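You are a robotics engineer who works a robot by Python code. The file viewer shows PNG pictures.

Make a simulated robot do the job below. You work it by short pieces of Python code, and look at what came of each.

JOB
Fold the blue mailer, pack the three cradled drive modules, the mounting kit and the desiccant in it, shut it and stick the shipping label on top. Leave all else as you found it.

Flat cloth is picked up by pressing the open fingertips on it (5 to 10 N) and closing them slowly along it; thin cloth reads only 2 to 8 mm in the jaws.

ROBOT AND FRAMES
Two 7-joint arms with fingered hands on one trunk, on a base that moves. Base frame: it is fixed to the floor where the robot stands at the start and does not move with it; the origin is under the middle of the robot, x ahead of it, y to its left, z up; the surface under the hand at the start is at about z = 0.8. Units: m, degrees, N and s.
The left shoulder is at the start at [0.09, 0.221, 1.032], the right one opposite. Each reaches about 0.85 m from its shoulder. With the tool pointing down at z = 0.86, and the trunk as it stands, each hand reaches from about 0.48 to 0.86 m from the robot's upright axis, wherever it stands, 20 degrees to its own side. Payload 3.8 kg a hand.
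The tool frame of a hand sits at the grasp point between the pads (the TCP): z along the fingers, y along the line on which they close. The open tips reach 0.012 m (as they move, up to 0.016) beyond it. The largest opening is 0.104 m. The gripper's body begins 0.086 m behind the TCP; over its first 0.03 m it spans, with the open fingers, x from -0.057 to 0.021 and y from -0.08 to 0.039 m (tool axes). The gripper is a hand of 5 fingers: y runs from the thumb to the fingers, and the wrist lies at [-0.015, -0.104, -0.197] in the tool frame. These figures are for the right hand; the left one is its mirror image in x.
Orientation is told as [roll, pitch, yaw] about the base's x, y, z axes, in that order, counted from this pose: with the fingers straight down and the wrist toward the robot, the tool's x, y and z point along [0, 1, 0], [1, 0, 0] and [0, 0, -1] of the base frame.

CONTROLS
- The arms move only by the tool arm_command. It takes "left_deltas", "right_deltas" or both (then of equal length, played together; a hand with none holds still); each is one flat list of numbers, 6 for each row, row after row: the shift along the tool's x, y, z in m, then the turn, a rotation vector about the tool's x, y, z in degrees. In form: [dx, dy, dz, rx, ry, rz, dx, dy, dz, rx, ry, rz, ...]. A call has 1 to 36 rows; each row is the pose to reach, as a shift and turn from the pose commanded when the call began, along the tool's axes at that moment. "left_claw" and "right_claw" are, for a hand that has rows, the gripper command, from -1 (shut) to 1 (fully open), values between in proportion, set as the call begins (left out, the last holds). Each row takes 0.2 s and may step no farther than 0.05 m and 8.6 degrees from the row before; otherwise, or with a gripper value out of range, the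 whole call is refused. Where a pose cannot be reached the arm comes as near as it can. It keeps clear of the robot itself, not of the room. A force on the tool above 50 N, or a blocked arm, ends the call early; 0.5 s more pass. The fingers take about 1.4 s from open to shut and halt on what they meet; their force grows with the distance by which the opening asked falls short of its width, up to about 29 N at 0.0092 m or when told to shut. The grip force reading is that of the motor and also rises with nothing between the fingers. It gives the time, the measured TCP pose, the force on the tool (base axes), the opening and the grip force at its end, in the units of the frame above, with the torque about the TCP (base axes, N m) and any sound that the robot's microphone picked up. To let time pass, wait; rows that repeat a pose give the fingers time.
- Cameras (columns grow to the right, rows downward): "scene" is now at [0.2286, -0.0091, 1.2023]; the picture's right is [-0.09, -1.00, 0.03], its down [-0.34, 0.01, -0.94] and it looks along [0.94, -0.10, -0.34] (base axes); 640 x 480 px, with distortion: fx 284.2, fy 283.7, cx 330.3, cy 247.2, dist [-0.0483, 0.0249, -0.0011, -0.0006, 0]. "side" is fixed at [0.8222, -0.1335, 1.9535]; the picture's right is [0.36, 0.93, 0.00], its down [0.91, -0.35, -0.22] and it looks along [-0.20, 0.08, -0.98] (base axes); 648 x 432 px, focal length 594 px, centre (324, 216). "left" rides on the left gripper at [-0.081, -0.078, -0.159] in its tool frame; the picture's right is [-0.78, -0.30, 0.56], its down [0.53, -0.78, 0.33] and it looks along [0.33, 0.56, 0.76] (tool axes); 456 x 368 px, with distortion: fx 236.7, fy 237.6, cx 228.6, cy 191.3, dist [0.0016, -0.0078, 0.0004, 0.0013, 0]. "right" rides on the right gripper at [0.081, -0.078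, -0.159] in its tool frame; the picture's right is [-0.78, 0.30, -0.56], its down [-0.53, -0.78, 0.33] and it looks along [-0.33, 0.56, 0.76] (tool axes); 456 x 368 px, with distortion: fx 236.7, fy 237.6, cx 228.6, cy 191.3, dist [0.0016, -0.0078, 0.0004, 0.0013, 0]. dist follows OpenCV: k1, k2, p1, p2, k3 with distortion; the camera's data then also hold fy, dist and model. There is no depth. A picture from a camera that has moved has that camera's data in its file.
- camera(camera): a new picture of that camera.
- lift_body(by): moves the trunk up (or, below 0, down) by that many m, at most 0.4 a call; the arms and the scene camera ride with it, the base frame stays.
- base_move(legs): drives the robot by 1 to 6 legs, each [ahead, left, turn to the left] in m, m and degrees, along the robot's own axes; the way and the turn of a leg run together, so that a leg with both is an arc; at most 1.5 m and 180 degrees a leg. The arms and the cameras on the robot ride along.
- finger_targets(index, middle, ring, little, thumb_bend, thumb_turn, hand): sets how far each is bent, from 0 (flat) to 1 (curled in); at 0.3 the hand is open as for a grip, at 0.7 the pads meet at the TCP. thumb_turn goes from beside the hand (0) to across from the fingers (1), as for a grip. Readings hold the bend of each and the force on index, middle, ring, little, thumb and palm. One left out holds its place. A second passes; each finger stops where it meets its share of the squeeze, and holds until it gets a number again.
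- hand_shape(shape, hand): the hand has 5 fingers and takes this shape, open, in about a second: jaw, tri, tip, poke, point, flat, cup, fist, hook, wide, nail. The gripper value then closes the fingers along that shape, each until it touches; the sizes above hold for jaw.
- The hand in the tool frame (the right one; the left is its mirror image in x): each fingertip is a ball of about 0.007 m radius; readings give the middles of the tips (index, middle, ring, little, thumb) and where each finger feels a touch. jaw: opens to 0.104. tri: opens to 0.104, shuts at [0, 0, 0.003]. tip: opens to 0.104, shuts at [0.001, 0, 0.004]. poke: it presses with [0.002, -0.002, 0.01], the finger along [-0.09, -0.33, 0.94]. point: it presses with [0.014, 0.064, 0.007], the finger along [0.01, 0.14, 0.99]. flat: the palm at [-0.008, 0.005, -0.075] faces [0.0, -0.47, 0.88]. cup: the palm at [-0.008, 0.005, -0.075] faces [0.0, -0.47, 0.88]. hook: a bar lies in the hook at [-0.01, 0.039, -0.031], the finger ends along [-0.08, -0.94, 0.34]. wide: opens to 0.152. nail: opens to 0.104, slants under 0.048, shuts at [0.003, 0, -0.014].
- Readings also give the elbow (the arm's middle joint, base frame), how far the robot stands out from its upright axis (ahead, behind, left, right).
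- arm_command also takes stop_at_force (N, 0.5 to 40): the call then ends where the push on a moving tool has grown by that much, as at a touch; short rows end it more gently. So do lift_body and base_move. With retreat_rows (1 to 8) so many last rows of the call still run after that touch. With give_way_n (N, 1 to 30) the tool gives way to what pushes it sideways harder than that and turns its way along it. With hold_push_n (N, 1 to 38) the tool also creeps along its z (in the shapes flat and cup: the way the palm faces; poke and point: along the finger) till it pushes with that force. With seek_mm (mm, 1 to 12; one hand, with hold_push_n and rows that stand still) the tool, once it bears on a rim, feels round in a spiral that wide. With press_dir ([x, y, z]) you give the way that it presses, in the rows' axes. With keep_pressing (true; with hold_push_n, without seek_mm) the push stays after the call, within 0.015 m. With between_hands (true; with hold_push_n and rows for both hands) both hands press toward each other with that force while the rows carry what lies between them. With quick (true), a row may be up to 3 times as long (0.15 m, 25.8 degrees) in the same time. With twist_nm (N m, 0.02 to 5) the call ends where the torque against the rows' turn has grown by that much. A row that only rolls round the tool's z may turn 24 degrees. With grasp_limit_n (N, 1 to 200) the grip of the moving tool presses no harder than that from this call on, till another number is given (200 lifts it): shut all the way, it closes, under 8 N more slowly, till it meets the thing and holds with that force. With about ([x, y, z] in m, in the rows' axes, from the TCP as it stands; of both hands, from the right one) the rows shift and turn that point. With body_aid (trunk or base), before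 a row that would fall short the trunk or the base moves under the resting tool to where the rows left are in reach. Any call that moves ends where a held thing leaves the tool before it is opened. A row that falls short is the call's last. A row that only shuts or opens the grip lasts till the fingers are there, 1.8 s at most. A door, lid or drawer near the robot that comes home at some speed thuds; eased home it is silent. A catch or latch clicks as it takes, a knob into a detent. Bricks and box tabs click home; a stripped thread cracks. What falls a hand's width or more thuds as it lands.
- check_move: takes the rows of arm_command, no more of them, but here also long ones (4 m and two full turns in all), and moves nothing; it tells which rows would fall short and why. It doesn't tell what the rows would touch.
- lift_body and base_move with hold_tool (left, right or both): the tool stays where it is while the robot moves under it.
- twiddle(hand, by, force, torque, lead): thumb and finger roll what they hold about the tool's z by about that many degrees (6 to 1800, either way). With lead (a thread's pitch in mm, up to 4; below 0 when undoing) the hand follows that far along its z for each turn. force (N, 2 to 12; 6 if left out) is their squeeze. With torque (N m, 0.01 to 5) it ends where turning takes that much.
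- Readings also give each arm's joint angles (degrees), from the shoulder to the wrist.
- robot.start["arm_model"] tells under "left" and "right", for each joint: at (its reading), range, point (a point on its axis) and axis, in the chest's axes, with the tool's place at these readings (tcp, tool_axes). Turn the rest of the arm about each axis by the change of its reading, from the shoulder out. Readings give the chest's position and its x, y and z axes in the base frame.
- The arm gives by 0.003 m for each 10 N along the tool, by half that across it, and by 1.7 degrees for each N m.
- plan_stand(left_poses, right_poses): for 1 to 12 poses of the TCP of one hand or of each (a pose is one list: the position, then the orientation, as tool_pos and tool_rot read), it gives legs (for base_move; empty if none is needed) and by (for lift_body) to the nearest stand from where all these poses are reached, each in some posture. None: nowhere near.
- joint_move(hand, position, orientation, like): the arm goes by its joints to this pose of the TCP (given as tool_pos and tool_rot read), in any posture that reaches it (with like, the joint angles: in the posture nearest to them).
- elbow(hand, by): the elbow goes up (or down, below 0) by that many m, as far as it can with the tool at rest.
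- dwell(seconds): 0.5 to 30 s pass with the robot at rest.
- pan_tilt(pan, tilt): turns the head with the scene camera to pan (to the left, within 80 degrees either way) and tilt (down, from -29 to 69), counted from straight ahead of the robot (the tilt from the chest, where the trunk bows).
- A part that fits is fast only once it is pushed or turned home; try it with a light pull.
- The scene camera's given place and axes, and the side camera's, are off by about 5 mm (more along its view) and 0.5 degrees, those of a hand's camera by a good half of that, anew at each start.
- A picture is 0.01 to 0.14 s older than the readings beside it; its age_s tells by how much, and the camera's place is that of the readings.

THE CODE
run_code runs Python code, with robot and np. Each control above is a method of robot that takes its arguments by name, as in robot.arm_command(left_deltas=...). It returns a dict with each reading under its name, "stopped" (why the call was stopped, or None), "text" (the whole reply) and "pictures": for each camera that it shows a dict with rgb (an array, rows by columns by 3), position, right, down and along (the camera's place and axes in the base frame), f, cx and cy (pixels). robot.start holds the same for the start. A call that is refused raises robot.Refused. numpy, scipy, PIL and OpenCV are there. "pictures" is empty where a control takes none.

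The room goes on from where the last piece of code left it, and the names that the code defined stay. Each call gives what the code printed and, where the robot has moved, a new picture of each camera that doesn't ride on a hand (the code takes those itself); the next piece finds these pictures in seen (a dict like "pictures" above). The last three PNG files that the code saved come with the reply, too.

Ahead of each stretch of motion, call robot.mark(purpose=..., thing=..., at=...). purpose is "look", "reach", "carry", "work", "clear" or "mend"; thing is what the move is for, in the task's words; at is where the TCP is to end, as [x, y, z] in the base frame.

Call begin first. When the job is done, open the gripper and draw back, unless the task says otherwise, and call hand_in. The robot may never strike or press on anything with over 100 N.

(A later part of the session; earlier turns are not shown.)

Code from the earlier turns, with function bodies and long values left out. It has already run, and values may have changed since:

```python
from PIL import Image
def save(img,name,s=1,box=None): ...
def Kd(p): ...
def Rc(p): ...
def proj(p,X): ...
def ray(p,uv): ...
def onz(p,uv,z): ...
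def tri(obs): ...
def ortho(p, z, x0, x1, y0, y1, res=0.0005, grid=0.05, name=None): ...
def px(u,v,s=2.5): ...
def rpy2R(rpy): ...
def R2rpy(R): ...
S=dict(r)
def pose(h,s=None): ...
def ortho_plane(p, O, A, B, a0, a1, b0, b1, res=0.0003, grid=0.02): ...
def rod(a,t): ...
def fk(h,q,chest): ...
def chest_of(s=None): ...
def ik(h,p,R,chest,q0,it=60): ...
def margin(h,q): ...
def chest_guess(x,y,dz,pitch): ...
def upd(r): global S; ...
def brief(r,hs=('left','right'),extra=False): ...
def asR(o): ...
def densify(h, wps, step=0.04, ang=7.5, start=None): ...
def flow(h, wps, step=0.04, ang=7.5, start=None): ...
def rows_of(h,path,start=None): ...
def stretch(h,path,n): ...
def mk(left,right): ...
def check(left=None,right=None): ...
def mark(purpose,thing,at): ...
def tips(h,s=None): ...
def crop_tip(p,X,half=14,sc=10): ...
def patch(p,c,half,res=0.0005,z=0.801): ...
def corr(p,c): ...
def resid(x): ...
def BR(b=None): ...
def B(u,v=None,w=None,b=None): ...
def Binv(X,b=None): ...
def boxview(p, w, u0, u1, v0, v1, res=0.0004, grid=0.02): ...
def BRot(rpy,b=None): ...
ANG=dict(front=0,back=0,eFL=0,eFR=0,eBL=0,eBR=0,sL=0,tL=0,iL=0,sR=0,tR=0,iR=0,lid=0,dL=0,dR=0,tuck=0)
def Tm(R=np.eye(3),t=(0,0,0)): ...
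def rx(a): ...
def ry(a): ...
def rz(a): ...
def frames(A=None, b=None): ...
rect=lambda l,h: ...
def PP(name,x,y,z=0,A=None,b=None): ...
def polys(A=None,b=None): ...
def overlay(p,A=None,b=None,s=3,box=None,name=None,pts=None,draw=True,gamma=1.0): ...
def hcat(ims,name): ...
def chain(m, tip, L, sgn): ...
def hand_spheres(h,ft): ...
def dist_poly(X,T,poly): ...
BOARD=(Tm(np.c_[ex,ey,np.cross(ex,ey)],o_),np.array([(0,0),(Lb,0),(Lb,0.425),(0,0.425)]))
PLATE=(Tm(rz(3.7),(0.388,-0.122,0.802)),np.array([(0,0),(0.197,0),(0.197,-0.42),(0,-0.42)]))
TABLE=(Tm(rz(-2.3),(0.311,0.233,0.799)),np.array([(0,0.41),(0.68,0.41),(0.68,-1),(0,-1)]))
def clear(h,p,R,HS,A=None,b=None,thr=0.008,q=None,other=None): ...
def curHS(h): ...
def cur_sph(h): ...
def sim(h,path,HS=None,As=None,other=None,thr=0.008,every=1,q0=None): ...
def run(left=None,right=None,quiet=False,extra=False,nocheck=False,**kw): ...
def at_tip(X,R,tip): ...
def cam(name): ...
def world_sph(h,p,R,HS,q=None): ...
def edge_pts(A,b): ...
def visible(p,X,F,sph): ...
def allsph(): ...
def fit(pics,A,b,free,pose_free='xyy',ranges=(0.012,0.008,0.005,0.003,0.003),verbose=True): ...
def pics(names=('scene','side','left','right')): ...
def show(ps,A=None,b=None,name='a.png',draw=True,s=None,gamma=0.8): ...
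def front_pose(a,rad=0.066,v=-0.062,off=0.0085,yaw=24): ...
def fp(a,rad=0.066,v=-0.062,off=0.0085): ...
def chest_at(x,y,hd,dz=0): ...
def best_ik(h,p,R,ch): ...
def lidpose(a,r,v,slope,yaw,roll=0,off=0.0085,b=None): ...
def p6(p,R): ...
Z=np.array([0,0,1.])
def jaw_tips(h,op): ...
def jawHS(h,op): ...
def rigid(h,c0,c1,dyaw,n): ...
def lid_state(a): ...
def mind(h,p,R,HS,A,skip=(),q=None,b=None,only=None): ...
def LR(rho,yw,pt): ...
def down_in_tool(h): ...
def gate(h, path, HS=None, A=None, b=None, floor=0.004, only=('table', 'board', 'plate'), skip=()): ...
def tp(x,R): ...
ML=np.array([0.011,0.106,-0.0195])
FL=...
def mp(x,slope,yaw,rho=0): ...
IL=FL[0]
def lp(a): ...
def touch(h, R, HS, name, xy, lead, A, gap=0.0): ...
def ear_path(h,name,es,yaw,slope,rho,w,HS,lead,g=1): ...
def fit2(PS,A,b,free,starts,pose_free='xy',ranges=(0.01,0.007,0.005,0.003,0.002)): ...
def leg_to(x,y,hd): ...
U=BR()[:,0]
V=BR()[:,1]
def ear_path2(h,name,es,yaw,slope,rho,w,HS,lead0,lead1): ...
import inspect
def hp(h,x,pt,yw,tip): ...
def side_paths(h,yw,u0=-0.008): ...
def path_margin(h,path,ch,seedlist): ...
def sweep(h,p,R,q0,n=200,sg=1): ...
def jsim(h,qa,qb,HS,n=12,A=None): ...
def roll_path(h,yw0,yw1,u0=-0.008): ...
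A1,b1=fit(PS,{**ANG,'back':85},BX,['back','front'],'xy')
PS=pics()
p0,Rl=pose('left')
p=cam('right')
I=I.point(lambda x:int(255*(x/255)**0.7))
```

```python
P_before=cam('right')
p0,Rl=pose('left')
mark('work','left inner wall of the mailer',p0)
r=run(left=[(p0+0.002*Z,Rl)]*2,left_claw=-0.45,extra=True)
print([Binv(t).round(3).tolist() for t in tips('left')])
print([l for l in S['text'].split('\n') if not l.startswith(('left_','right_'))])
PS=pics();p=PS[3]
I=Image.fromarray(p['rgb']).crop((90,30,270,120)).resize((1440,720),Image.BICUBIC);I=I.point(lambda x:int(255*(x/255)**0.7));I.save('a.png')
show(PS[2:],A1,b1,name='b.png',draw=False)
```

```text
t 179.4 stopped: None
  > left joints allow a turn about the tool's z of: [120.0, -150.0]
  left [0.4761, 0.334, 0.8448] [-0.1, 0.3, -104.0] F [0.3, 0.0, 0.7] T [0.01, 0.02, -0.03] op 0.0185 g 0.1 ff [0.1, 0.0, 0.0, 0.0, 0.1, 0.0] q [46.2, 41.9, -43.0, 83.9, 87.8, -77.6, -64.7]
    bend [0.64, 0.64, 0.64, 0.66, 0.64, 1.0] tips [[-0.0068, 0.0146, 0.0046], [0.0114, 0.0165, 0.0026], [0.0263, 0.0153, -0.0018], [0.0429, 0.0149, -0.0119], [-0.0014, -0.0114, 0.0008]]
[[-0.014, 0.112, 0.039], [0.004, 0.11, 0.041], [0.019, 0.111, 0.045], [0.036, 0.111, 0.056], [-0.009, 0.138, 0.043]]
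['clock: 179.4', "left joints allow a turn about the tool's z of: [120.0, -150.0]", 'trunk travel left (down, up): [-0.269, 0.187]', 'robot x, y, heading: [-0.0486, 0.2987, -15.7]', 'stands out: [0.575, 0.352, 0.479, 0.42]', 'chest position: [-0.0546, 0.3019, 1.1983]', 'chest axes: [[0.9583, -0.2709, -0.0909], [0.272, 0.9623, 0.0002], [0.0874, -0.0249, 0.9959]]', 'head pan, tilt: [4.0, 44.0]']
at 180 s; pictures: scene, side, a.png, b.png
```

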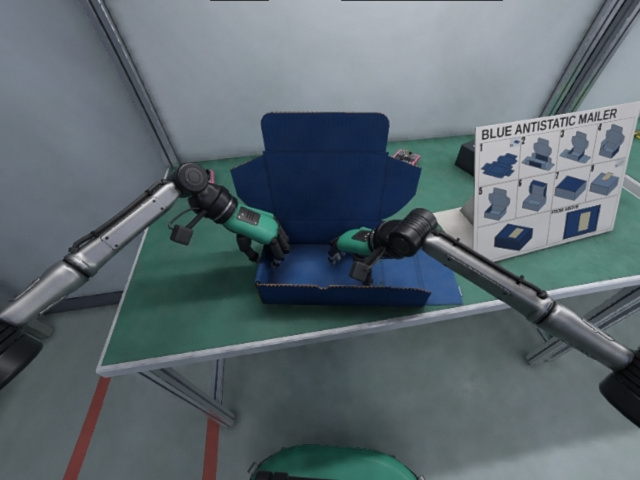

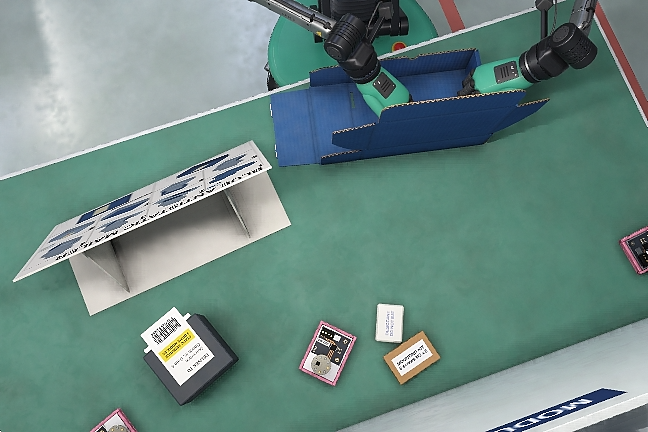

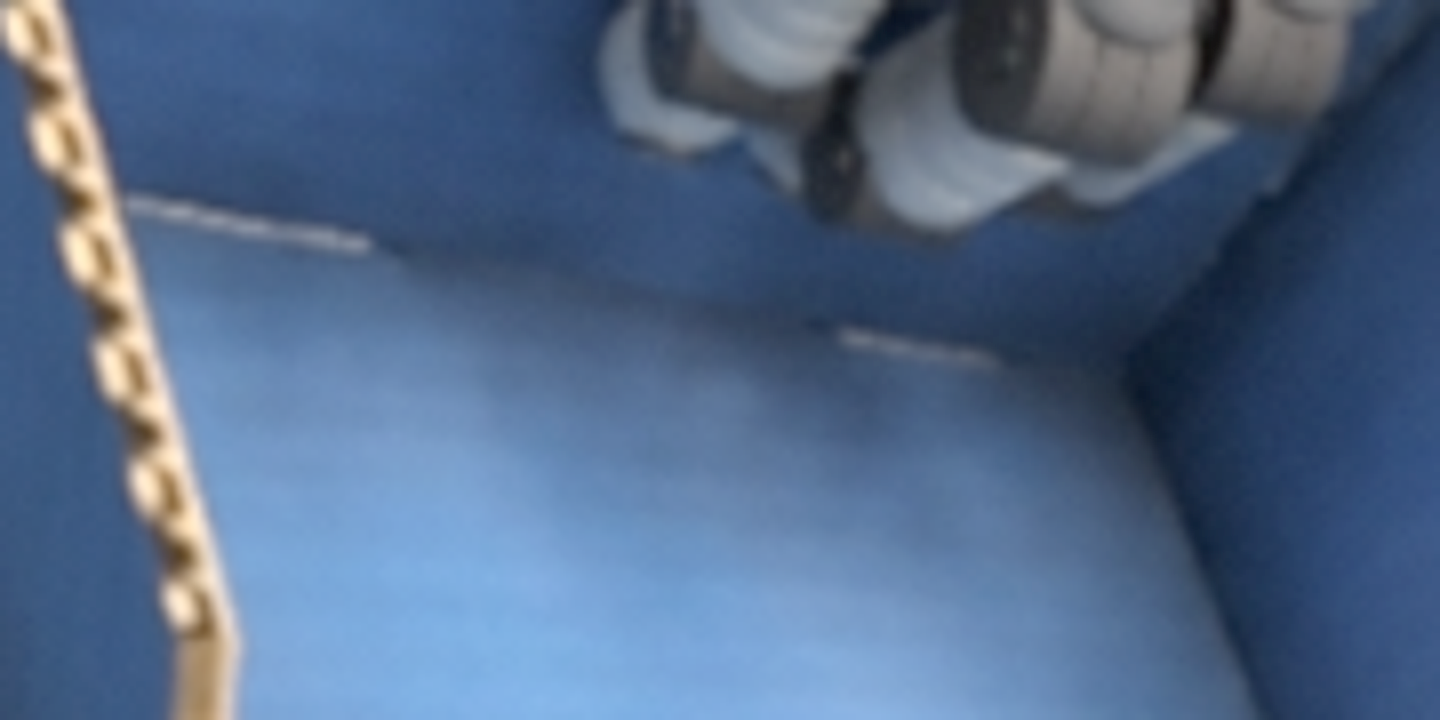

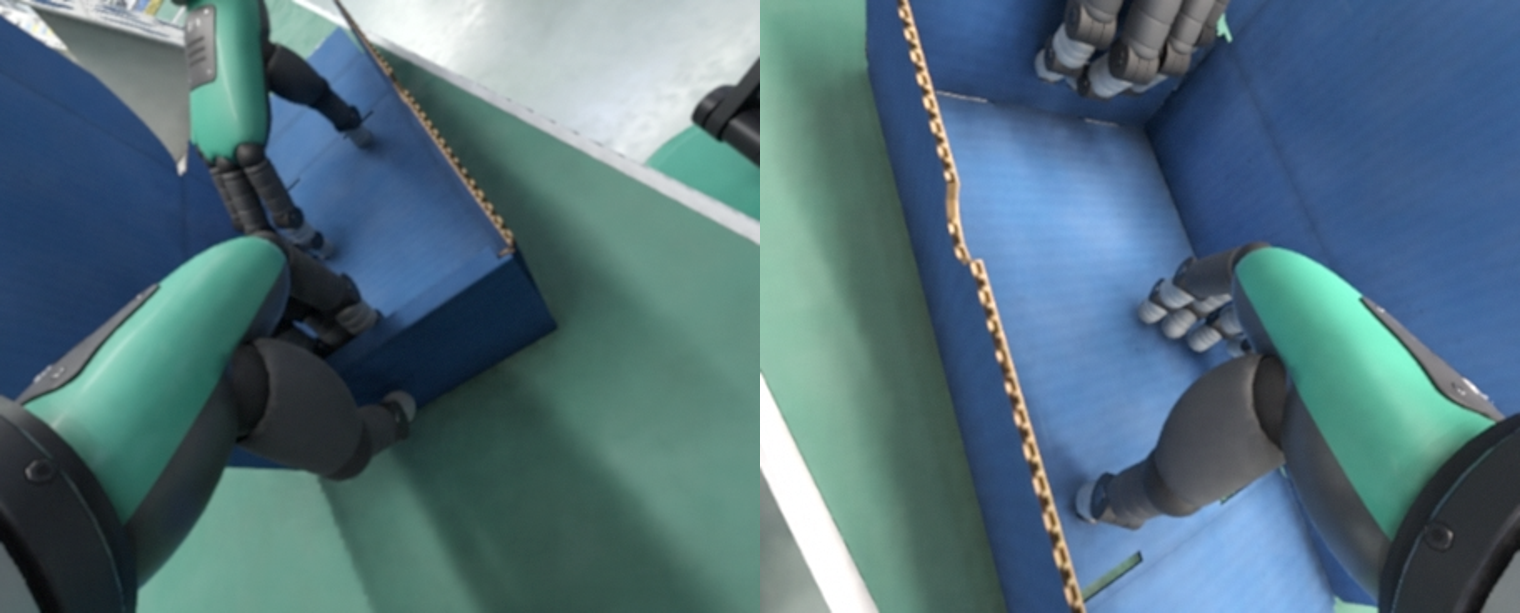

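```python
BX=b1;ANG.update(back=84.4,front=86.3)
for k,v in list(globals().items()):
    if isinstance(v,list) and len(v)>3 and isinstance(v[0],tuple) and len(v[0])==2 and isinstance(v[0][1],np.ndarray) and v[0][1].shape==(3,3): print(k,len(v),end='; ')
print();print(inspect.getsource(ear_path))
for k in('EB',):
    if k in globals():
        for p,R in globals()[k]: print(Binv(p).round(3),np.round(R2rpy(BR().T@R),1))
print(BOARD,PLATE,TABLE)
```

```text
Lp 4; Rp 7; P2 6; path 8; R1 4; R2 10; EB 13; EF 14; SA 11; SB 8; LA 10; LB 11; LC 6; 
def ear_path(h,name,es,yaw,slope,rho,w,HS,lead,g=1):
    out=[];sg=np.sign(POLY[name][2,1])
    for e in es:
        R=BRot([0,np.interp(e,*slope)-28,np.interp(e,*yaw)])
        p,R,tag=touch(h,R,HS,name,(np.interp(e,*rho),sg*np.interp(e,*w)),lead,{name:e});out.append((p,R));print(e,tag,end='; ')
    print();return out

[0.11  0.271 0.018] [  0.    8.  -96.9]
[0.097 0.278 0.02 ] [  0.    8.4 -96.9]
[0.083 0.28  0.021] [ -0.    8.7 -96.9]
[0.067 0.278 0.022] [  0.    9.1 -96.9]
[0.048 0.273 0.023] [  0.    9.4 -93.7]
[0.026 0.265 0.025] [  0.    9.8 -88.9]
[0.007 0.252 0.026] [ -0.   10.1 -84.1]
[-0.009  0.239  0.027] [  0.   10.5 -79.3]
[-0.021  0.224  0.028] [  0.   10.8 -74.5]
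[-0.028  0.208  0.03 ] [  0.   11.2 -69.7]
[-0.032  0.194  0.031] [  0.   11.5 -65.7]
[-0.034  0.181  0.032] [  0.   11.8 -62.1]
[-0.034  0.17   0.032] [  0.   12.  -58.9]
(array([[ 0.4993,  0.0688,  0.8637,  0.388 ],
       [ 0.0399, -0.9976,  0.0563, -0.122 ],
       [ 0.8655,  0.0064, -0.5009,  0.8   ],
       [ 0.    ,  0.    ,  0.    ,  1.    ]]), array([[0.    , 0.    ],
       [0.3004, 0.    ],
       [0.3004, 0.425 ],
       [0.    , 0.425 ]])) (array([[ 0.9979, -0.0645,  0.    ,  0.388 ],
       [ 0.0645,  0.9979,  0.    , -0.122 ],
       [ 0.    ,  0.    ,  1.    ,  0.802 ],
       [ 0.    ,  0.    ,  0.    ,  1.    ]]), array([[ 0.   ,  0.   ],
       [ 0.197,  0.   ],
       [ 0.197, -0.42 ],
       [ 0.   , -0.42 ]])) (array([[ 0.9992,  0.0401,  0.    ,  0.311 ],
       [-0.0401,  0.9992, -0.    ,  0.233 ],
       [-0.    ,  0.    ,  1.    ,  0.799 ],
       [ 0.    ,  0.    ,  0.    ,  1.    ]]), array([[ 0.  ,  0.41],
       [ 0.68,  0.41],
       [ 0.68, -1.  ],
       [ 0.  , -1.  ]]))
at 180 s; pictures: none, as the robot has not moved
```

```python
def tobox(path): return [(Binv(p),R2rpy(BR().T@R)) for p,R in path]
def mirror(pb): return [(np.array(x)*[1,-1,1],np.array(r)*[-1,1,-1]) for x,r in pb]
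def frombox(pb): return [(B(x),BRot(list(r))) for x,r in pb]
FR=FL*[-1,1,1];HSflatR=hand_spheres('right',FR);IR=IL*[-1,1,1];MR=ML*[-1,1,1]
BX0=dict(BX)
def right_paths(verbose=False):
    import io,contextlib
    with contextlib.redirect_stdout(io.StringIO()):
        esB=[0,12,24,36,48,60,72,84,96,108,118,127,133,136]
        EBR=ear_path2('right','eBR',esB,([0,36,136],[95,95,60]),([0,136],[36,40]),([0,136],[0.062,0.058]),([0,136],[0.035,0.03]),HSflatR,MR,MR)
        EFR=ear_path2('right','eFR',esB,([0,60,136],[52,58,68]),([0,136],[42,50]),([0,136],[0.06,0.055]),([0,136],[0.035,0.035]),HSflatR,MR,IR)
    SA,SB=side_paths('right',84)
    SA=[(p-0.045*BR()[:,0]*np.interp(i,[0,3,10],[1,1,0]),R) for i,(p,R) in enumerate(SA)]
    return esB,EBR,EFR,SA,SB
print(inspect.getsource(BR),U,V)
for c,yw in[((0.405,0.41),-18),((0.42,0.42),-25)]:
    BX={'c':np.array([*c,0.801]),'yaw':yw}
    esB,EBR,EFR,SA,SB=right_paths()
    allp=EBR+EFR+SA+SB
    for (u,v,dh) in[(-0.508,-0.032,-2),(-0.508,0.032,2),(-0.55,0.0,0),(-0.55,0.03,-10),(-0.52,-0.06,10),(-0.56,0.06,-15)]:
        x,y,_=B(u,v,0);ch=chest_at(x,y,yw+dh)
        ms=[round(path_margin('right',P_,ch,[S['right_joint angles'],[40,60,-30,100,60,-50,40]])[0]) for P_ in (EBR,EFR,SA+SB,allp)]
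        mh=path_margin('left',[hp('left',(-0.008,0.055,0.013),0,-45,[0,0,0])],ch,[S['left_joint angles']])[0]
        print(c,yw,(round(x,3),round(y,3),yw+dh),ms,round(mh))
BX=dict(BX0)
```

```text
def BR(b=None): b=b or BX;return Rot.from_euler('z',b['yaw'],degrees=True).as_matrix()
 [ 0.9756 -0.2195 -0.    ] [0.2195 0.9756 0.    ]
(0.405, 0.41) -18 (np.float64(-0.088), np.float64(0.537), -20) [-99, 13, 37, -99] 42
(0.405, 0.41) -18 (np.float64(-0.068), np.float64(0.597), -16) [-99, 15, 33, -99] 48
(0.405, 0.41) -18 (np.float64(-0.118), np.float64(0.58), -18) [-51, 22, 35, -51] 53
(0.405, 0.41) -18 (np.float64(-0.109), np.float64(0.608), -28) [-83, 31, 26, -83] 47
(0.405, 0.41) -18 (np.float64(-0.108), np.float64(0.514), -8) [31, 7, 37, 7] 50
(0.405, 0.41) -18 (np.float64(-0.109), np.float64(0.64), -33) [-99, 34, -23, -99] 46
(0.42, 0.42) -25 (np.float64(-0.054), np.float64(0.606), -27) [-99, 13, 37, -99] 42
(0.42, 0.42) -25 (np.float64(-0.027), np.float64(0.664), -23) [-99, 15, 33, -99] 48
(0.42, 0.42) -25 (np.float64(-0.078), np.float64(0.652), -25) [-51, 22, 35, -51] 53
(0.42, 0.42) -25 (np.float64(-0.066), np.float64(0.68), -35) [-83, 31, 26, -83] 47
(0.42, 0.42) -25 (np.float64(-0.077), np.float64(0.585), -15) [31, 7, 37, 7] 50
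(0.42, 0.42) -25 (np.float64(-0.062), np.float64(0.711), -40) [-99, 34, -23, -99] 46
at 180 s; pictures: none, as the robot has not moved
```

```python
def setBX(b):
    global BX,U,V
    BX=dict(b);U=BR()[:,0];V=BR()[:,1]
def right_paths(y0=86):
    import io,contextlib
    with contextlib.redirect_stdout(io.StringIO()):
        esB=[0,12,24,36,48,60,72,84,96,108,118,127,133,136]
        EBR=ear_path2('right','eBR',esB,([0,36,136],[y0,y0,60]),([0,136],[36,40]),([0,136],[0.062,0.058]),([0,136],[0.035,0.03]),HSflatR,MR,MR)
        EFR=ear_path2('right','eFR',esB,([0,60,136],[58,62,68]),([0,136],[42,50]),([0,136],[0.06,0.055]),([0,136],[0.035,0.035]),HSflatR,MR,IR)
    SA,SB=side_paths('right',84)
    SA=[(p-0.045*BR()[:,0]*np.interp(i,[0,3,10],[1,1,0]),R) for i,(p,R) in enumerate(SA)]
    return esB,EBR,EFR,SA,SB
setBX({'c':np.array([0.405,0.41,0.801]),'yaw':-16})
esB,EBR,EFR,SA,SB=right_paths()
for (u,v,dh) in[(-0.508,-0.032,-2),(-0.53,-0.032,-2),(-0.53,-0.032,4),(-0.55,-0.06,5),(-0.56,-0.04,0),(-0.55,-0.1,5)]:
    x,y,_=B(u,v,0);ch=chest_at(x,y,-16+dh)
    ms=[round(path_margin('right',P_,ch,[S['right_joint angles'],[40,60,-30,100,60,-50,40]])[0]) for P_ in (EBR,EFR,SA+SB,EBR+EFR+SA+SB)]
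    print((u,v,dh),(round(x,3),round(y,3),-16+dh),ms)
x,y,_=B(-0.53,-0.032,0);ch=chest_at(x,y,-14);q=S['right_joint angles']
for nm,P_ in(('eBR',EBR),('eFR',EFR)):
    for e,(p,R) in zip(esB,P_):
        q,er=ik('right',p,R,ch,q);print(nm,e,Binv(p).round(3),q.round().astype(int),round(er,3),clear('right',p,R,HSflatR,{nm:e,**({'eBR':92} if nm=='eFR' else {})}))
setBX(BX0)
```

```text
(-0.508, -0.032, -2) (np.float64(-0.092), np.float64(0.519), -18) [15, 16, 37, 15]
(-0.53, -0.032, -2) (np.float64(-0.113), np.float64(0.525), -18) [-95, 20, 38, -99]
(-0.53, -0.032, 4) (np.float64(-0.113), np.float64(0.525), -12) [16, 16, 38, 16]
(-0.55, -0.06, 5) (np.float64(-0.14), np.float64(0.504), -11) [-7, 18, 39, -7]
(-0.56, -0.04, 0) (np.float64(-0.144), np.float64(0.526), -16) [-80, 25, 37, -99]
(-0.55, -0.1, 5) (np.float64(-0.151), np.float64(0.465), -11) [-96, 18, 42, -99]
eBR 0 [ 0.104 -0.293  0.028] [ 77  18 -57  11  90 -80 -98] 0.004 index2-eBR:0 index3-eBR:1
eBR 12 [ 0.087 -0.298  0.03 ] [  79   15  -58    3   90  -82 -102] 0.006 index2-eBR:0 index3-eBR:0
eBR 24 [ 0.069 -0.298  0.032] [  79   15  -58    3   90  -84 -102] 0.018 index2-eBR:0 index3-eBR:0
eBR 36 [ 0.051 -0.294  0.034] [  79   15  -58    3   90  -87 -102] 0.03 index2-eBR:2 index3-eBR:0
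eBR 48 [ 0.031 -0.285  0.035] [ 78  14 -58   3  89 -88 -98] 0.047 index2-eBR:2 index3-eBR:0
eBR 60 [ 0.013 -0.272  0.037] [ 78  13 -58   3  89 -89 -94] 0.063 index2-eBR:3 index3-eBR:0 middle3-eBR:7
eBR 72 [-0.002 -0.256  0.038] [ 78  12 -58   3  89 -90 -90] 0.076 index2-eBR:3 index3-eBR:0 middle3-eBR:3
eBR 84 [-0.012 -0.239  0.039] [ 77  10 -58   3  88 -89 -85] 0.087 index2-eBR:4 index3-eBR:1 middle3-eBR:0
eBR 96 [-0.019 -0.224  0.039] [ 77   8 -58   3  87 -89 -80] 0.094 index2-eBR:7 index3-eBR:4 middle3-eBR:0
eBR 108 [-0.023 -0.209  0.039] [ 77   6 -58   3  86 -88 -75] 0.1 index3-eBR:8 middle3-eBR:0
eBR 118 [-0.024 -0.197  0.039] [ 78   5 -59   3  85 -87 -71] 0.103 middle3-eBR:0 ring3-eBR:6
eBR 127 [-0.024 -0.186  0.039] [ 78   3 -59   3  84 -86 -67] 0.104 middle3-eBR:0 ring3-eBR:4
eBR 133 [-0.023 -0.18   0.038] [ 78   2 -59   3  83 -85 -65] 0.105 middle3-eBR:0 ring3-eBR:2
eBR 136 [-0.022 -0.176  0.038] [ 78   2 -59   3  82 -84 -64] 0.105 middle3-eBR:0 ring3-eBR:1
eFR 0 [-0.172 -0.27   0.043] [  70   16  -54    3   86 -102  -76] 0.194 ring2-eFR:3 ring3-eFR:-3
eFR 12 [-0.155 -0.273  0.044] [  71   16  -55    3   84 -101  -75] 0.183 ring2-eFR:6 ring3-eFR:-3
eFR 24 [-0.138 -0.272  0.045] [  73   14  -55    3   83 -100  -74] 0.171 middle3-eFR:5 ring2-eFR:7 ring3-eFR:-2
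eFR 36 [-0.121 -0.267  0.046] [ 74  13 -55   3  81 -99 -73] 0.161 middle3-eFR:1 ring2-eFR:8 ring3-eFR:-2
eFR 48 [-0.106 -0.26   0.047] [ 75  11 -56   3  79 -97 -71] 0.151 middle3-eFR:-1 ring3-eFR:1
eFR 60 [-0.093 -0.253  0.047] [ 76  10 -56   3  78 -96 -70] 0.143 index2-eFR:7 index3-eFR:7 middle3-eFR:-1 ring3-eFR:6
eFR 72 [-0.082 -0.243  0.047] [ 77   8 -56   3  77 -95 -69] 0.135 index2-eFR:4 index3-eFR:4 middle3-eFR:-0
eFR 84 [-0.073 -0.231  0.047] [ 77   6 -56   3  75 -94 -68] 0.129 index2-eFR:-0 index3-eFR:-0 middle3-eFR:0
eFR 96 [-0.066 -0.222  0.047] [ 78   4 -57   3  74 -93 -67] 0.124 index2-eFR:1 index3-eFR:1 middle3-eFR:6
eFR 108 [-0.062 -0.211  0.047] [ 78   2 -57   3  73 -93 -66] 0.12 index2-eFR:1 index3-eFR:1 middle3-eBR:7 ring3-eBR:3
eFR 118 [-0.06  -0.202  0.047] [ 78   1 -57   3  72 -93 -65] 0.118 index2-eFR:2 index3-eFR:2 ring2-eBR:1 ring3-eBR:-8
eFR 127 [-0.062 -0.193  0.047] [ 78   0 -57   3  71 -93 -64] 0.118 index2-eFR:3 index3-eFR:3 ring2-eBR:-2 ring3-eBR:-3 little2-eBR:5 little3-eBR:5
eFR 133 [-0.064 -0.189  0.048] [ 78  -1 -57   3  70 -93 -64] 0.119 index1-eFR:8 index2-eFR:3 index3-eFR:3 ring2-eBR:2 ring3-eBR:2 little2-eBR:-1 little3-eBR:-1
eFR 136 [-0.065 -0.186  0.048] [ 78  -2 -56   3  69 -93 -63] 0.119 index1-eFR:8 index2-eFR:3 index3-eFR:3 ring2-eBR:5 ring3-eBR:5 little2-eBR:-3 little3-eBR:-3
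at 180 s; pictures: none, as the robot has not moved
```

```python
pr,Rr=pose('right')
Rp=flow('right',[(pr+0.05*Z,Rr),(pr+0.11*Z-0.02*V,BRot([0,0,52]))],step=0.03)
sim('right',Rp,None,{},other=cur_sph('left'))
mark('reach','left wall of the mailer',pose('left')[0])
r=run(left=[pose('left')]*len(Rp),right=Rp,left_claw=-1)
if S['left_grip_force']<20: r=run(left=[pose('left')],left_claw=-1)
rel=Binv(np.array([*S['robot x, y, heading'][:2],0.8]));dh=S['robot x, y, heading'][2]-BX['yaw'];print(rel,dh)
tb={'c':np.array([0.41,0.41,0.801]),'yaw':-19.7}
x,y,_=B(rel,b=tb);leg=leg_to(x,y,tb['yaw']+dh);print(x,y,leg)
print(S['left_grip_force'],S['left_opening'])
```

```text
3 [-0.007 -0.076  0.123] e0 j4:42 
t 181.5 stopped: None
  > left joints allow a turn about the tool's z of: [120.0, -150.0]
  > right joints allow a turn about the tool's z of: [90.0, -130.0]
  > heard: click, click
  left [0.4761, 0.3344, 0.8451] [-0.3, 0.3, -104.0] F [0.2, 0.5, -0.3] T [-0.01, 0.02, -0.02] op 0.0027 g 28.8 ff [16.8, 7.5, 1.9, 0.4, 26.1, 0.0] q [45.9, 42.2, -42.9, 84.7, 87.9, -77.7, -64.4]
  right [0.4244, 0.1387, 0.9066] [0.8, 2.1, 38.3] F [-0.6, 0.0, -0.2] T [0.0, 0.03, 0.03] op 0.0852 g 0.1 ff [0.0, 0.1, 0.1, 0.0, 0.0, 0.0] q [54.9, 32.7, -54.6, 100.6, 59.6, -69.8, -0.8]
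[-0.5078 -0.033  -0.001 ] -1.9701018464548596
-0.07923499778827597 0.5500849085542796 [-0.10951028900619866, 0.22845635525097507, -5.97010184645486]
28.8 0.0027
at 182 s; pictures: scene, side
```

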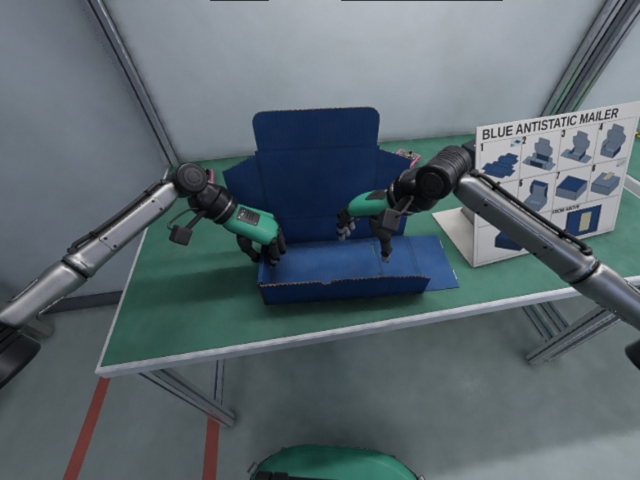

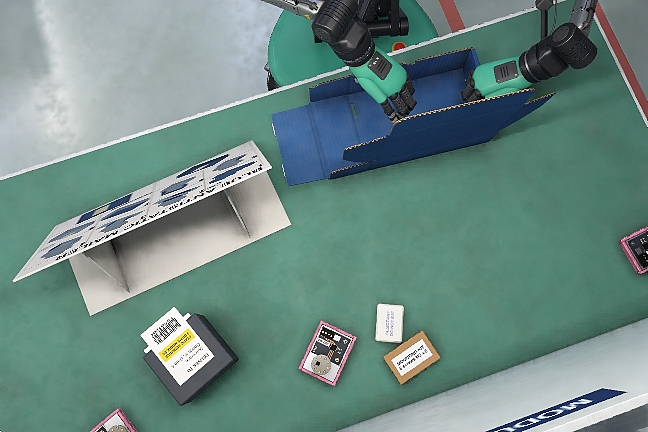

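```python
PS=pics()
pin=B(0,0.1245,0);dy=6
g={'c':pin+rz(dy)@(BX['c']-pin),'yaw':BX['yaw']+dy}
A1,b1=fit(PS,ANG,g,['back','front'],'all',ranges=(0.02,0.012,0.008,0.005,0.003,0.003))
show(PS[:2],A1,b1,name='a.png');show(PS[2:],A1,b1,name='b.png',draw=False)
print(S['left_touch'],S['left_fingertips'])
```

```text
c [0.464  0.2106 0.8003] yaw -7.30 tilt [ 0.1 -0.2  0. ] {'back': 84.2, 'front': 86.8} n [327, 405, 232, 204] med 0.45
[[-0.0065, 0.0046, 0.0038], [0.0112, 0.0035, 0.0031], [0.0269, 0.0004, 0.0004], None, [-0.0009, -0.0052, 0.0018]] [[-0.0065, 0.008, 0.0034], [0.0112, 0.0079, 0.003], [0.0274, 0.0062, -0.0004], [0.0419, 0.0051, -0.0126], [-0.0022, -0.01, 0.0035]]
at 182 s; pictures: a.png, b.png
```

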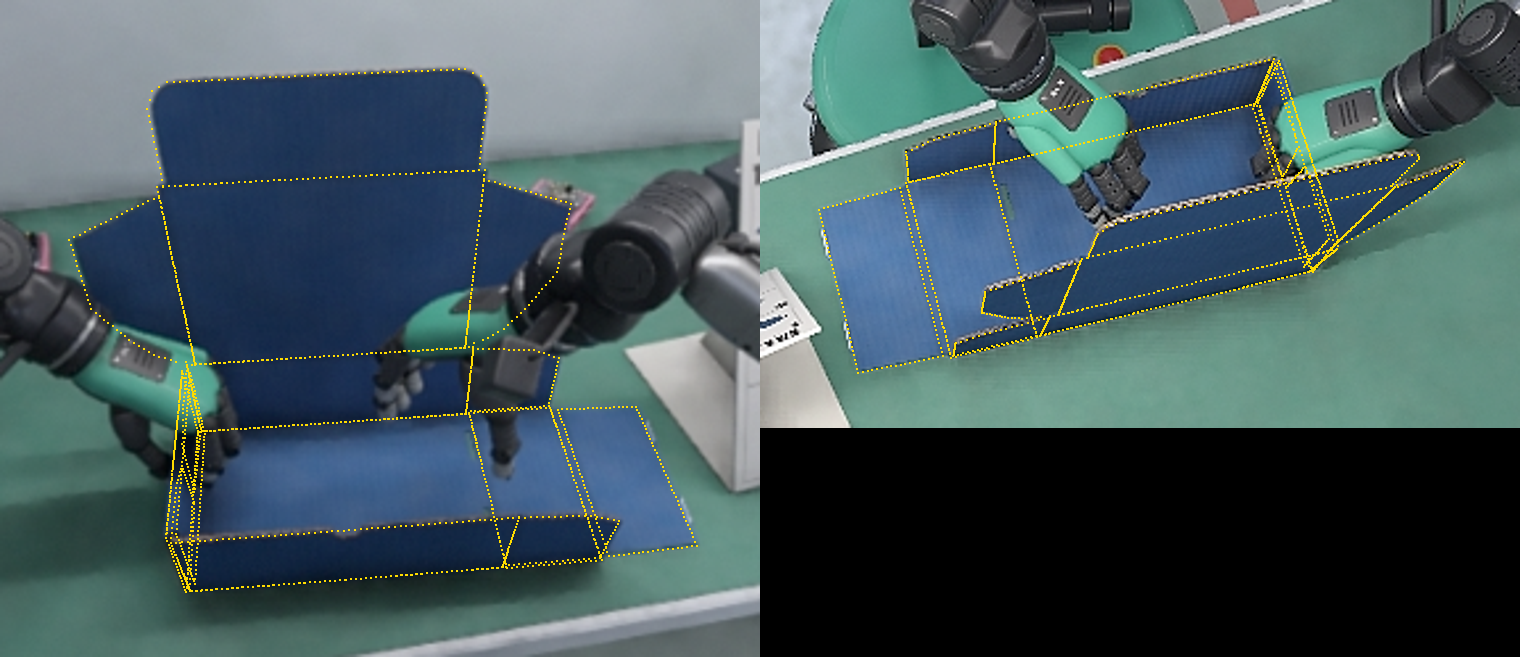

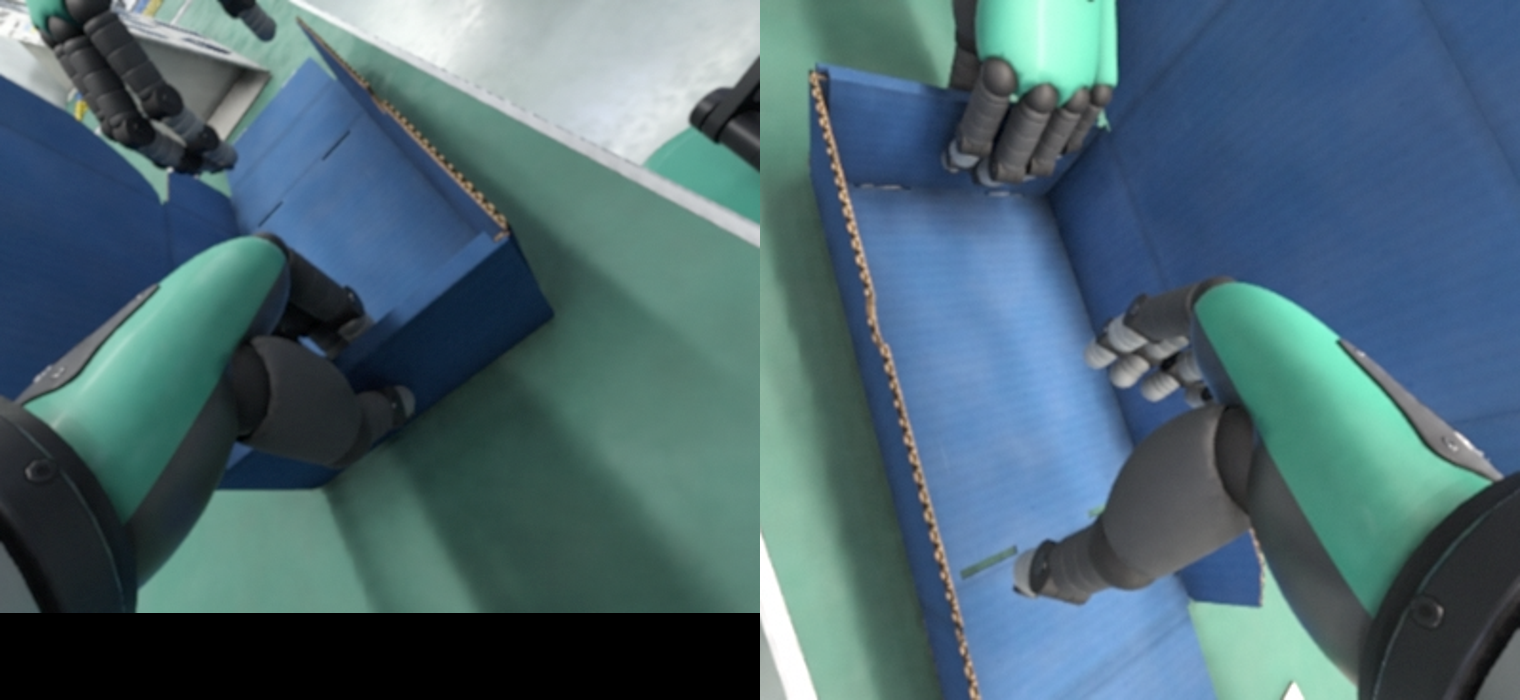

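```python
b1['c'][2]=0.801;b1.pop('tilt',None);setBX(b1);ANG.update(back=84.3,front=86.6)
tb={'c':np.array([0.41,0.385,0.801]),'yaw':-19.7}
x,y,_=B([-0.52,-0.05,0],b=tb);leg=leg_to(x,y,-17);print(x,y,leg)
x0,y0,h0=S['robot x, y, heading']
def carried(b,st0,st1):
    d=st1[2]-st0[2];c=np.array([*st1[:2],0])+rz(d)@(b['c']-[*st0[:2],0]);return {'c':c,'yaw':b['yaw']+d}
pe=carried({'c':pose('left')[0],'yaw':0},(x0,y0,h0),(x,y,-17))['c']
mark('carry','blue mailer',pe)
r=upd(robot.base_move(legs=[leg]));brief(r);print(S['robot x, y, heading'])
g=carried(BX,(x0,y0,h0),S['robot x, y, heading'])
PS=pics()
A1,b1=fit(PS,ANG,g,['back','front'],'xy',ranges=(0.02,0.012,0.008,0.005,0.003,0.003))
show(PS[:2],A1,b1,name='a.png')
```

```text
-0.09641944622341386 0.5132160071394007 [-0.10617910414212574, 0.19241188269315893, -1.3000000000000007]
t 183.9 stopped: None
  left [0.4296, 0.5384, 0.8436] [-0.3, 0.2, -105.4] F [0.2, -0.5, 0.1] T [-0.02, 0.0, 0.0] op 0.0025 g 28.7 ff [17.1, 7.7, 2.0, 0.3, 27.4, 0.0] q [45.9, 42.2, -42.9, 84.7, 87.8, -77.6, -64.3]
  right [0.3738, 0.3422, 0.9067] [0.7, 2.1, 36.9] F [0.4, 0.8, 0.4] T [-0.04, 0.0, 0.01] op 0.0852 g 0.0 ff [0.0, 0.1, 0.0, 0.1, 0.0, 0.1] q [54.9, 32.7, -54.6, 100.6, 59.6, -69.8, -0.8]
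[-0.0964, 0.5142, -17.0]
c [0.4146 0.4151 0.801 ] yaw -8.67 tilt [0. 0. 0.] {'back': 84.4, 'front': 85.7} n [334, 389, 230, 184] med 0.46
at 184 s; pictures: scene, side, a.png
```

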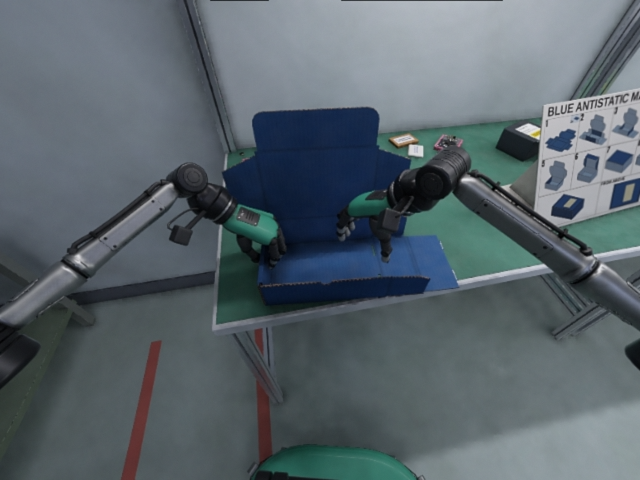

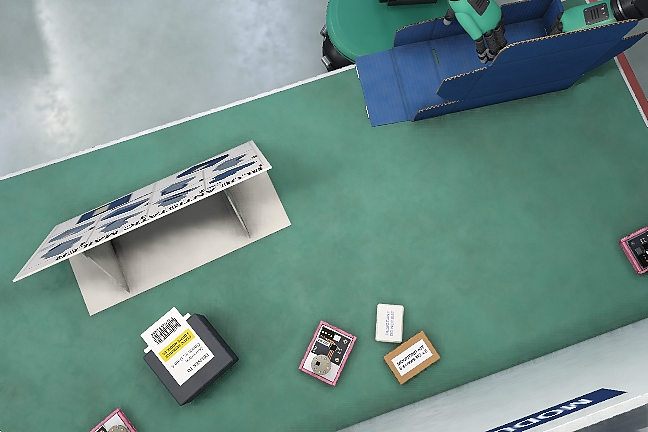

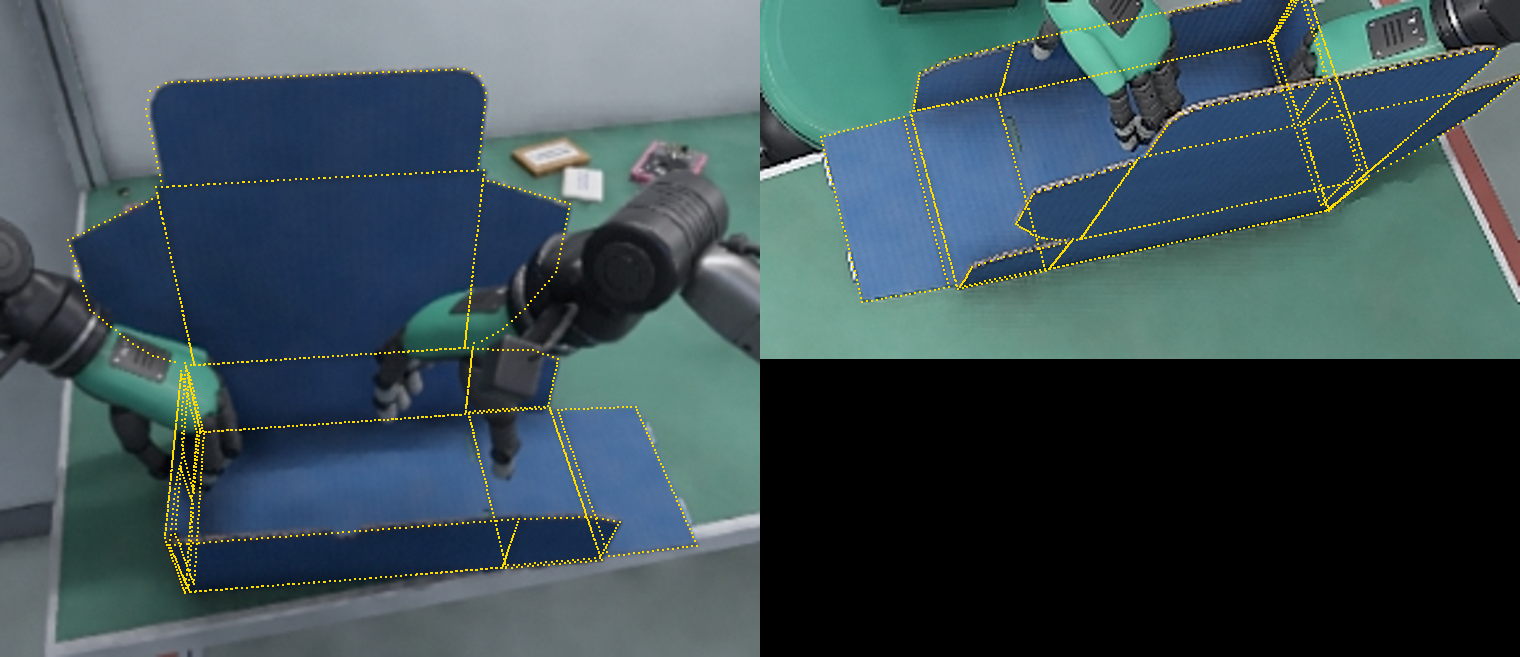

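```python
setBX(b1);bs=dict(BX)
Lp=rigid('left',BX['c'],tb['c'],tb['yaw']-BX['yaw']-0.5,8)
setBX(tb)
Pre=(B(0.06,-0.365,0.085),BRot([0,6,76]))
pr,Rr=pose('right')
Rp=flow('right',[(pr+[-0.025,-0.1,0.005],BRot([0,2,64])),Pre],step=0.04)
print(len(Rp))
n=len(Rp);Lp=(setBX(bs) or rigid('left',bs['c'],tb['c'],tb['yaw']-bs['yaw']-0.5,n))
for i,(p,R) in enumerate(Rp):
    t=min(1,(i+1.5)/n);setBX({'c':bs['c']*(1-t)+tb['c']*t,'yaw':bs['yaw']*(1-t)+tb['yaw']*t});print(i,clear('right',p,R,curHS('right'),{},thr=0.02))
setBX(tb);print(clear('right',*Pre,HSflatR,{},thr=0.03))
mark('carry','blue mailer',Lp[-1][0])
r=run(left=Lp,right=Rp)
PS=pics()
A1,b1=fit(PS,ANG,tb,['back','front'],'xy',ranges=(0.02,0.012,0.008,0.005,0.003,0.003))
show(PS[:2],A1,b1,name='a.png')
```

```text
9
0 
1 
2 
3 
4 
5 
6 
7 
8 

t 186.9 stopped: None
  > left joints allow a turn about the tool's z of: [100.0, -190.0]
  > right joints allow a turn about the tool's z of: [210.0, -30.0]
  left [0.449, 0.5011, 0.8444] [-0.5, 0.1, -116.9] F [0.5, 0.5, 0.1] T [-0.06, 0.03, 0.03] op 0.0025 g 28.5 ff [16.3, 9.4, 2.1, 0.0, 27.6, 0.0] q [54.7, 31.4, -46.5, 69.1, 87.8, -85.2, -76.8]
  right [0.3458, 0.0198, 0.8874] [-0.1, 5.7, 56.0] F [0.4, -1.0, -0.3] T [-0.04, -0.02, 0.01] op 0.0854 g 0.1 ff [0.1, 0.0, 0.0, 0.0, 0.1, 0.0] q [60.2, 45.3, -42.2, 58.7, 88.2, -84.0, -71.9]
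c [0.4126 0.3837 0.801 ] yaw -19.17 tilt [0. 0. 0.] {'back': 84.2, 'front': 88.0} n [414, 440, 209, 169] med 0.47
at 187 s; pictures: scene, side, a.png
```

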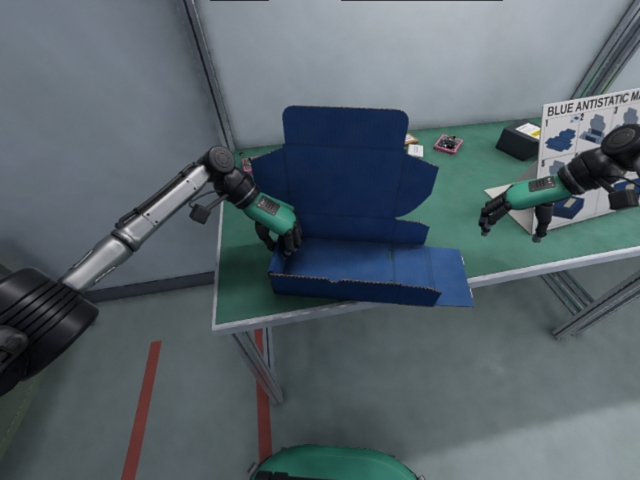

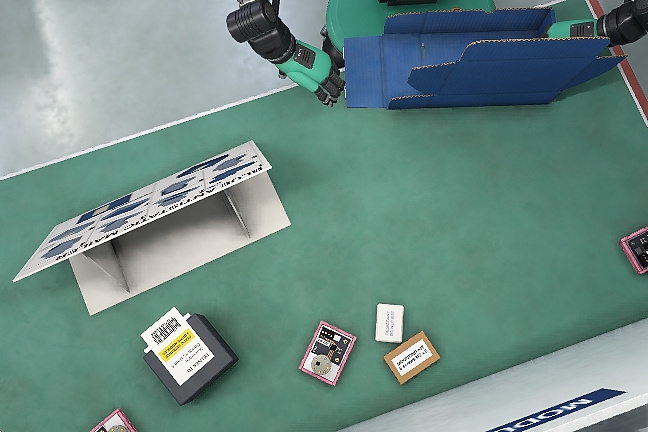

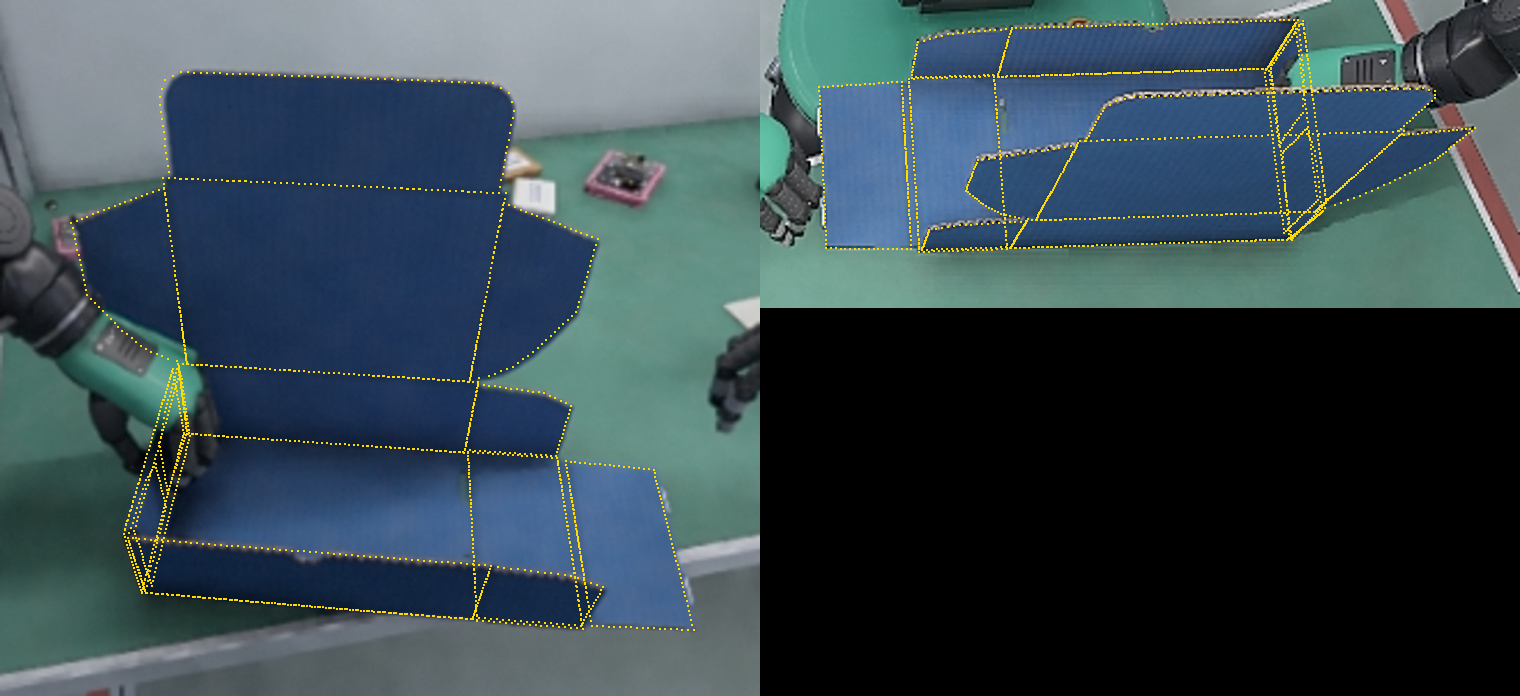

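```python
setBX(b1);ANG.update(front=87.3)
p0,Rl=pose('left');Rh=BRot([0,0,-50])
Lp=[(p0,Rl),(p0+0.003*Z,Rl)]+flow('left',[(p0+0.04*Z,Rl),(B(-0.008,0.112,0.106),BRot([0,0,-84])),(B(-0.008,0.072,0.106),BRot([0,0,-64])),(B(-0.008,0.05,0.07),Rh),(B(-0.008,0.048,0.018),Rh)],step=0.03,start=(p0+0.003*Z,Rl))
sim('left',Lp[2:],jawHS('left',0.07),{})
gate('left',Lp[3:],jawHS('left',0.07),only=('sL','tL','iL','front','back','lid','dL'),floor=0.004)
mark('reach','base of the mailer',Lp[-1][0])
r=run(left=Lp,left_claw=0.35)
r=run(left=[pose('left')]*2,hold_push_n=26,keep_pressing=True)
mark('reach','rear-right ear of the mailer',pose('right')[0])
r=upd(robot.hand_shape(shape='flat',hand='right'));brief(r,extra=True)
```

```text
9 [-0.008  0.048  0.018] e0 j4:50 index3-base:6 middle3-base:5 thumb3-base:7
gate left 16 mm (3, 'tL', np.str_('thumb3'))
t 191.2 stopped: None
  > left joints allow a turn about the tool's z of: [100.0, -140.0]
  left [0.4209, 0.4324, 0.8191] [0.3, -0.2, -69.2] F [0.7, 0.2, 0.6] T [0.03, 0.03, -0.01] op 0.0707 g 0.0 ff [0.0, 0.1, 0.0, 0.0, 0.0, 0.0] q [42.6, 34.4, -49.6, 94.1, 55.9, -59.0, -11.6]
t 192.1 stopped: None
  > left joints allow a turn about the tool's z of: [100.0, -140.0]
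  left [0.4219, 0.4312, 0.8149] [0.4, -0.4, -69.4] F [-1.8, 2.1, 12.6] T [-0.06, -0.02, -0.04] op 0.0697 g 0.0 ff [2.3, 5.2, 0.0, 0.0, 5.1, 0.1] q [42.3, 34.0, -49.7, 93.2, 55.8, -58.1, -12.3]
t 193.0 stopped: None
  left [0.4217, 0.4316, 0.8152] [0.4, -0.4, -69.2] F [-1.5, 2.6, 12.9] T [0.16, 0.07, 0.0] op 0.0723 g 0.1 ff [0.0, 5.3, 0.0, 0.0, 7.6, 0.0] q [42.3, 34.1, -49.7, 93.3, 55.7, -58.2, -12.2]
    bend [0.43, 0.44, 0.43, 0.43, 0.42, 0.99] tips [[-0.0064, 0.0419, 0.0036], [0.0106, 0.0409, 0.0039], [0.0269, 0.042, 0.0007], [0.0433, 0.0452, -0.013], [-0.0009, -0.0438, 0.0032]]
  right [0.3462, 0.0198, 0.887] [-0.2, 5.7, 56.0] F [0.6, 0.4, -0.2] T [-0.01, 0.02, 0.03] op 0.0959 g 0.1 ff [0.0, 0.0, 0.1, 0.0, 0.0, 0.1] q [60.2, 45.3, -42.2, 58.8, 88.2, -84.0, -71.8]
    bend [0.04, 0.03, 0.06, 0.04, 0.33, 0.09] tips [[0.0106, 0.0916, -0.02], [-0.0104, 0.1022, -0.0165], [-0.033, 0.0925, -0.0177], [-0.0524, 0.0734, -0.0315], [0.0469, 0.0538, -0.045]]
at 193 s; pictures: scene, side
```

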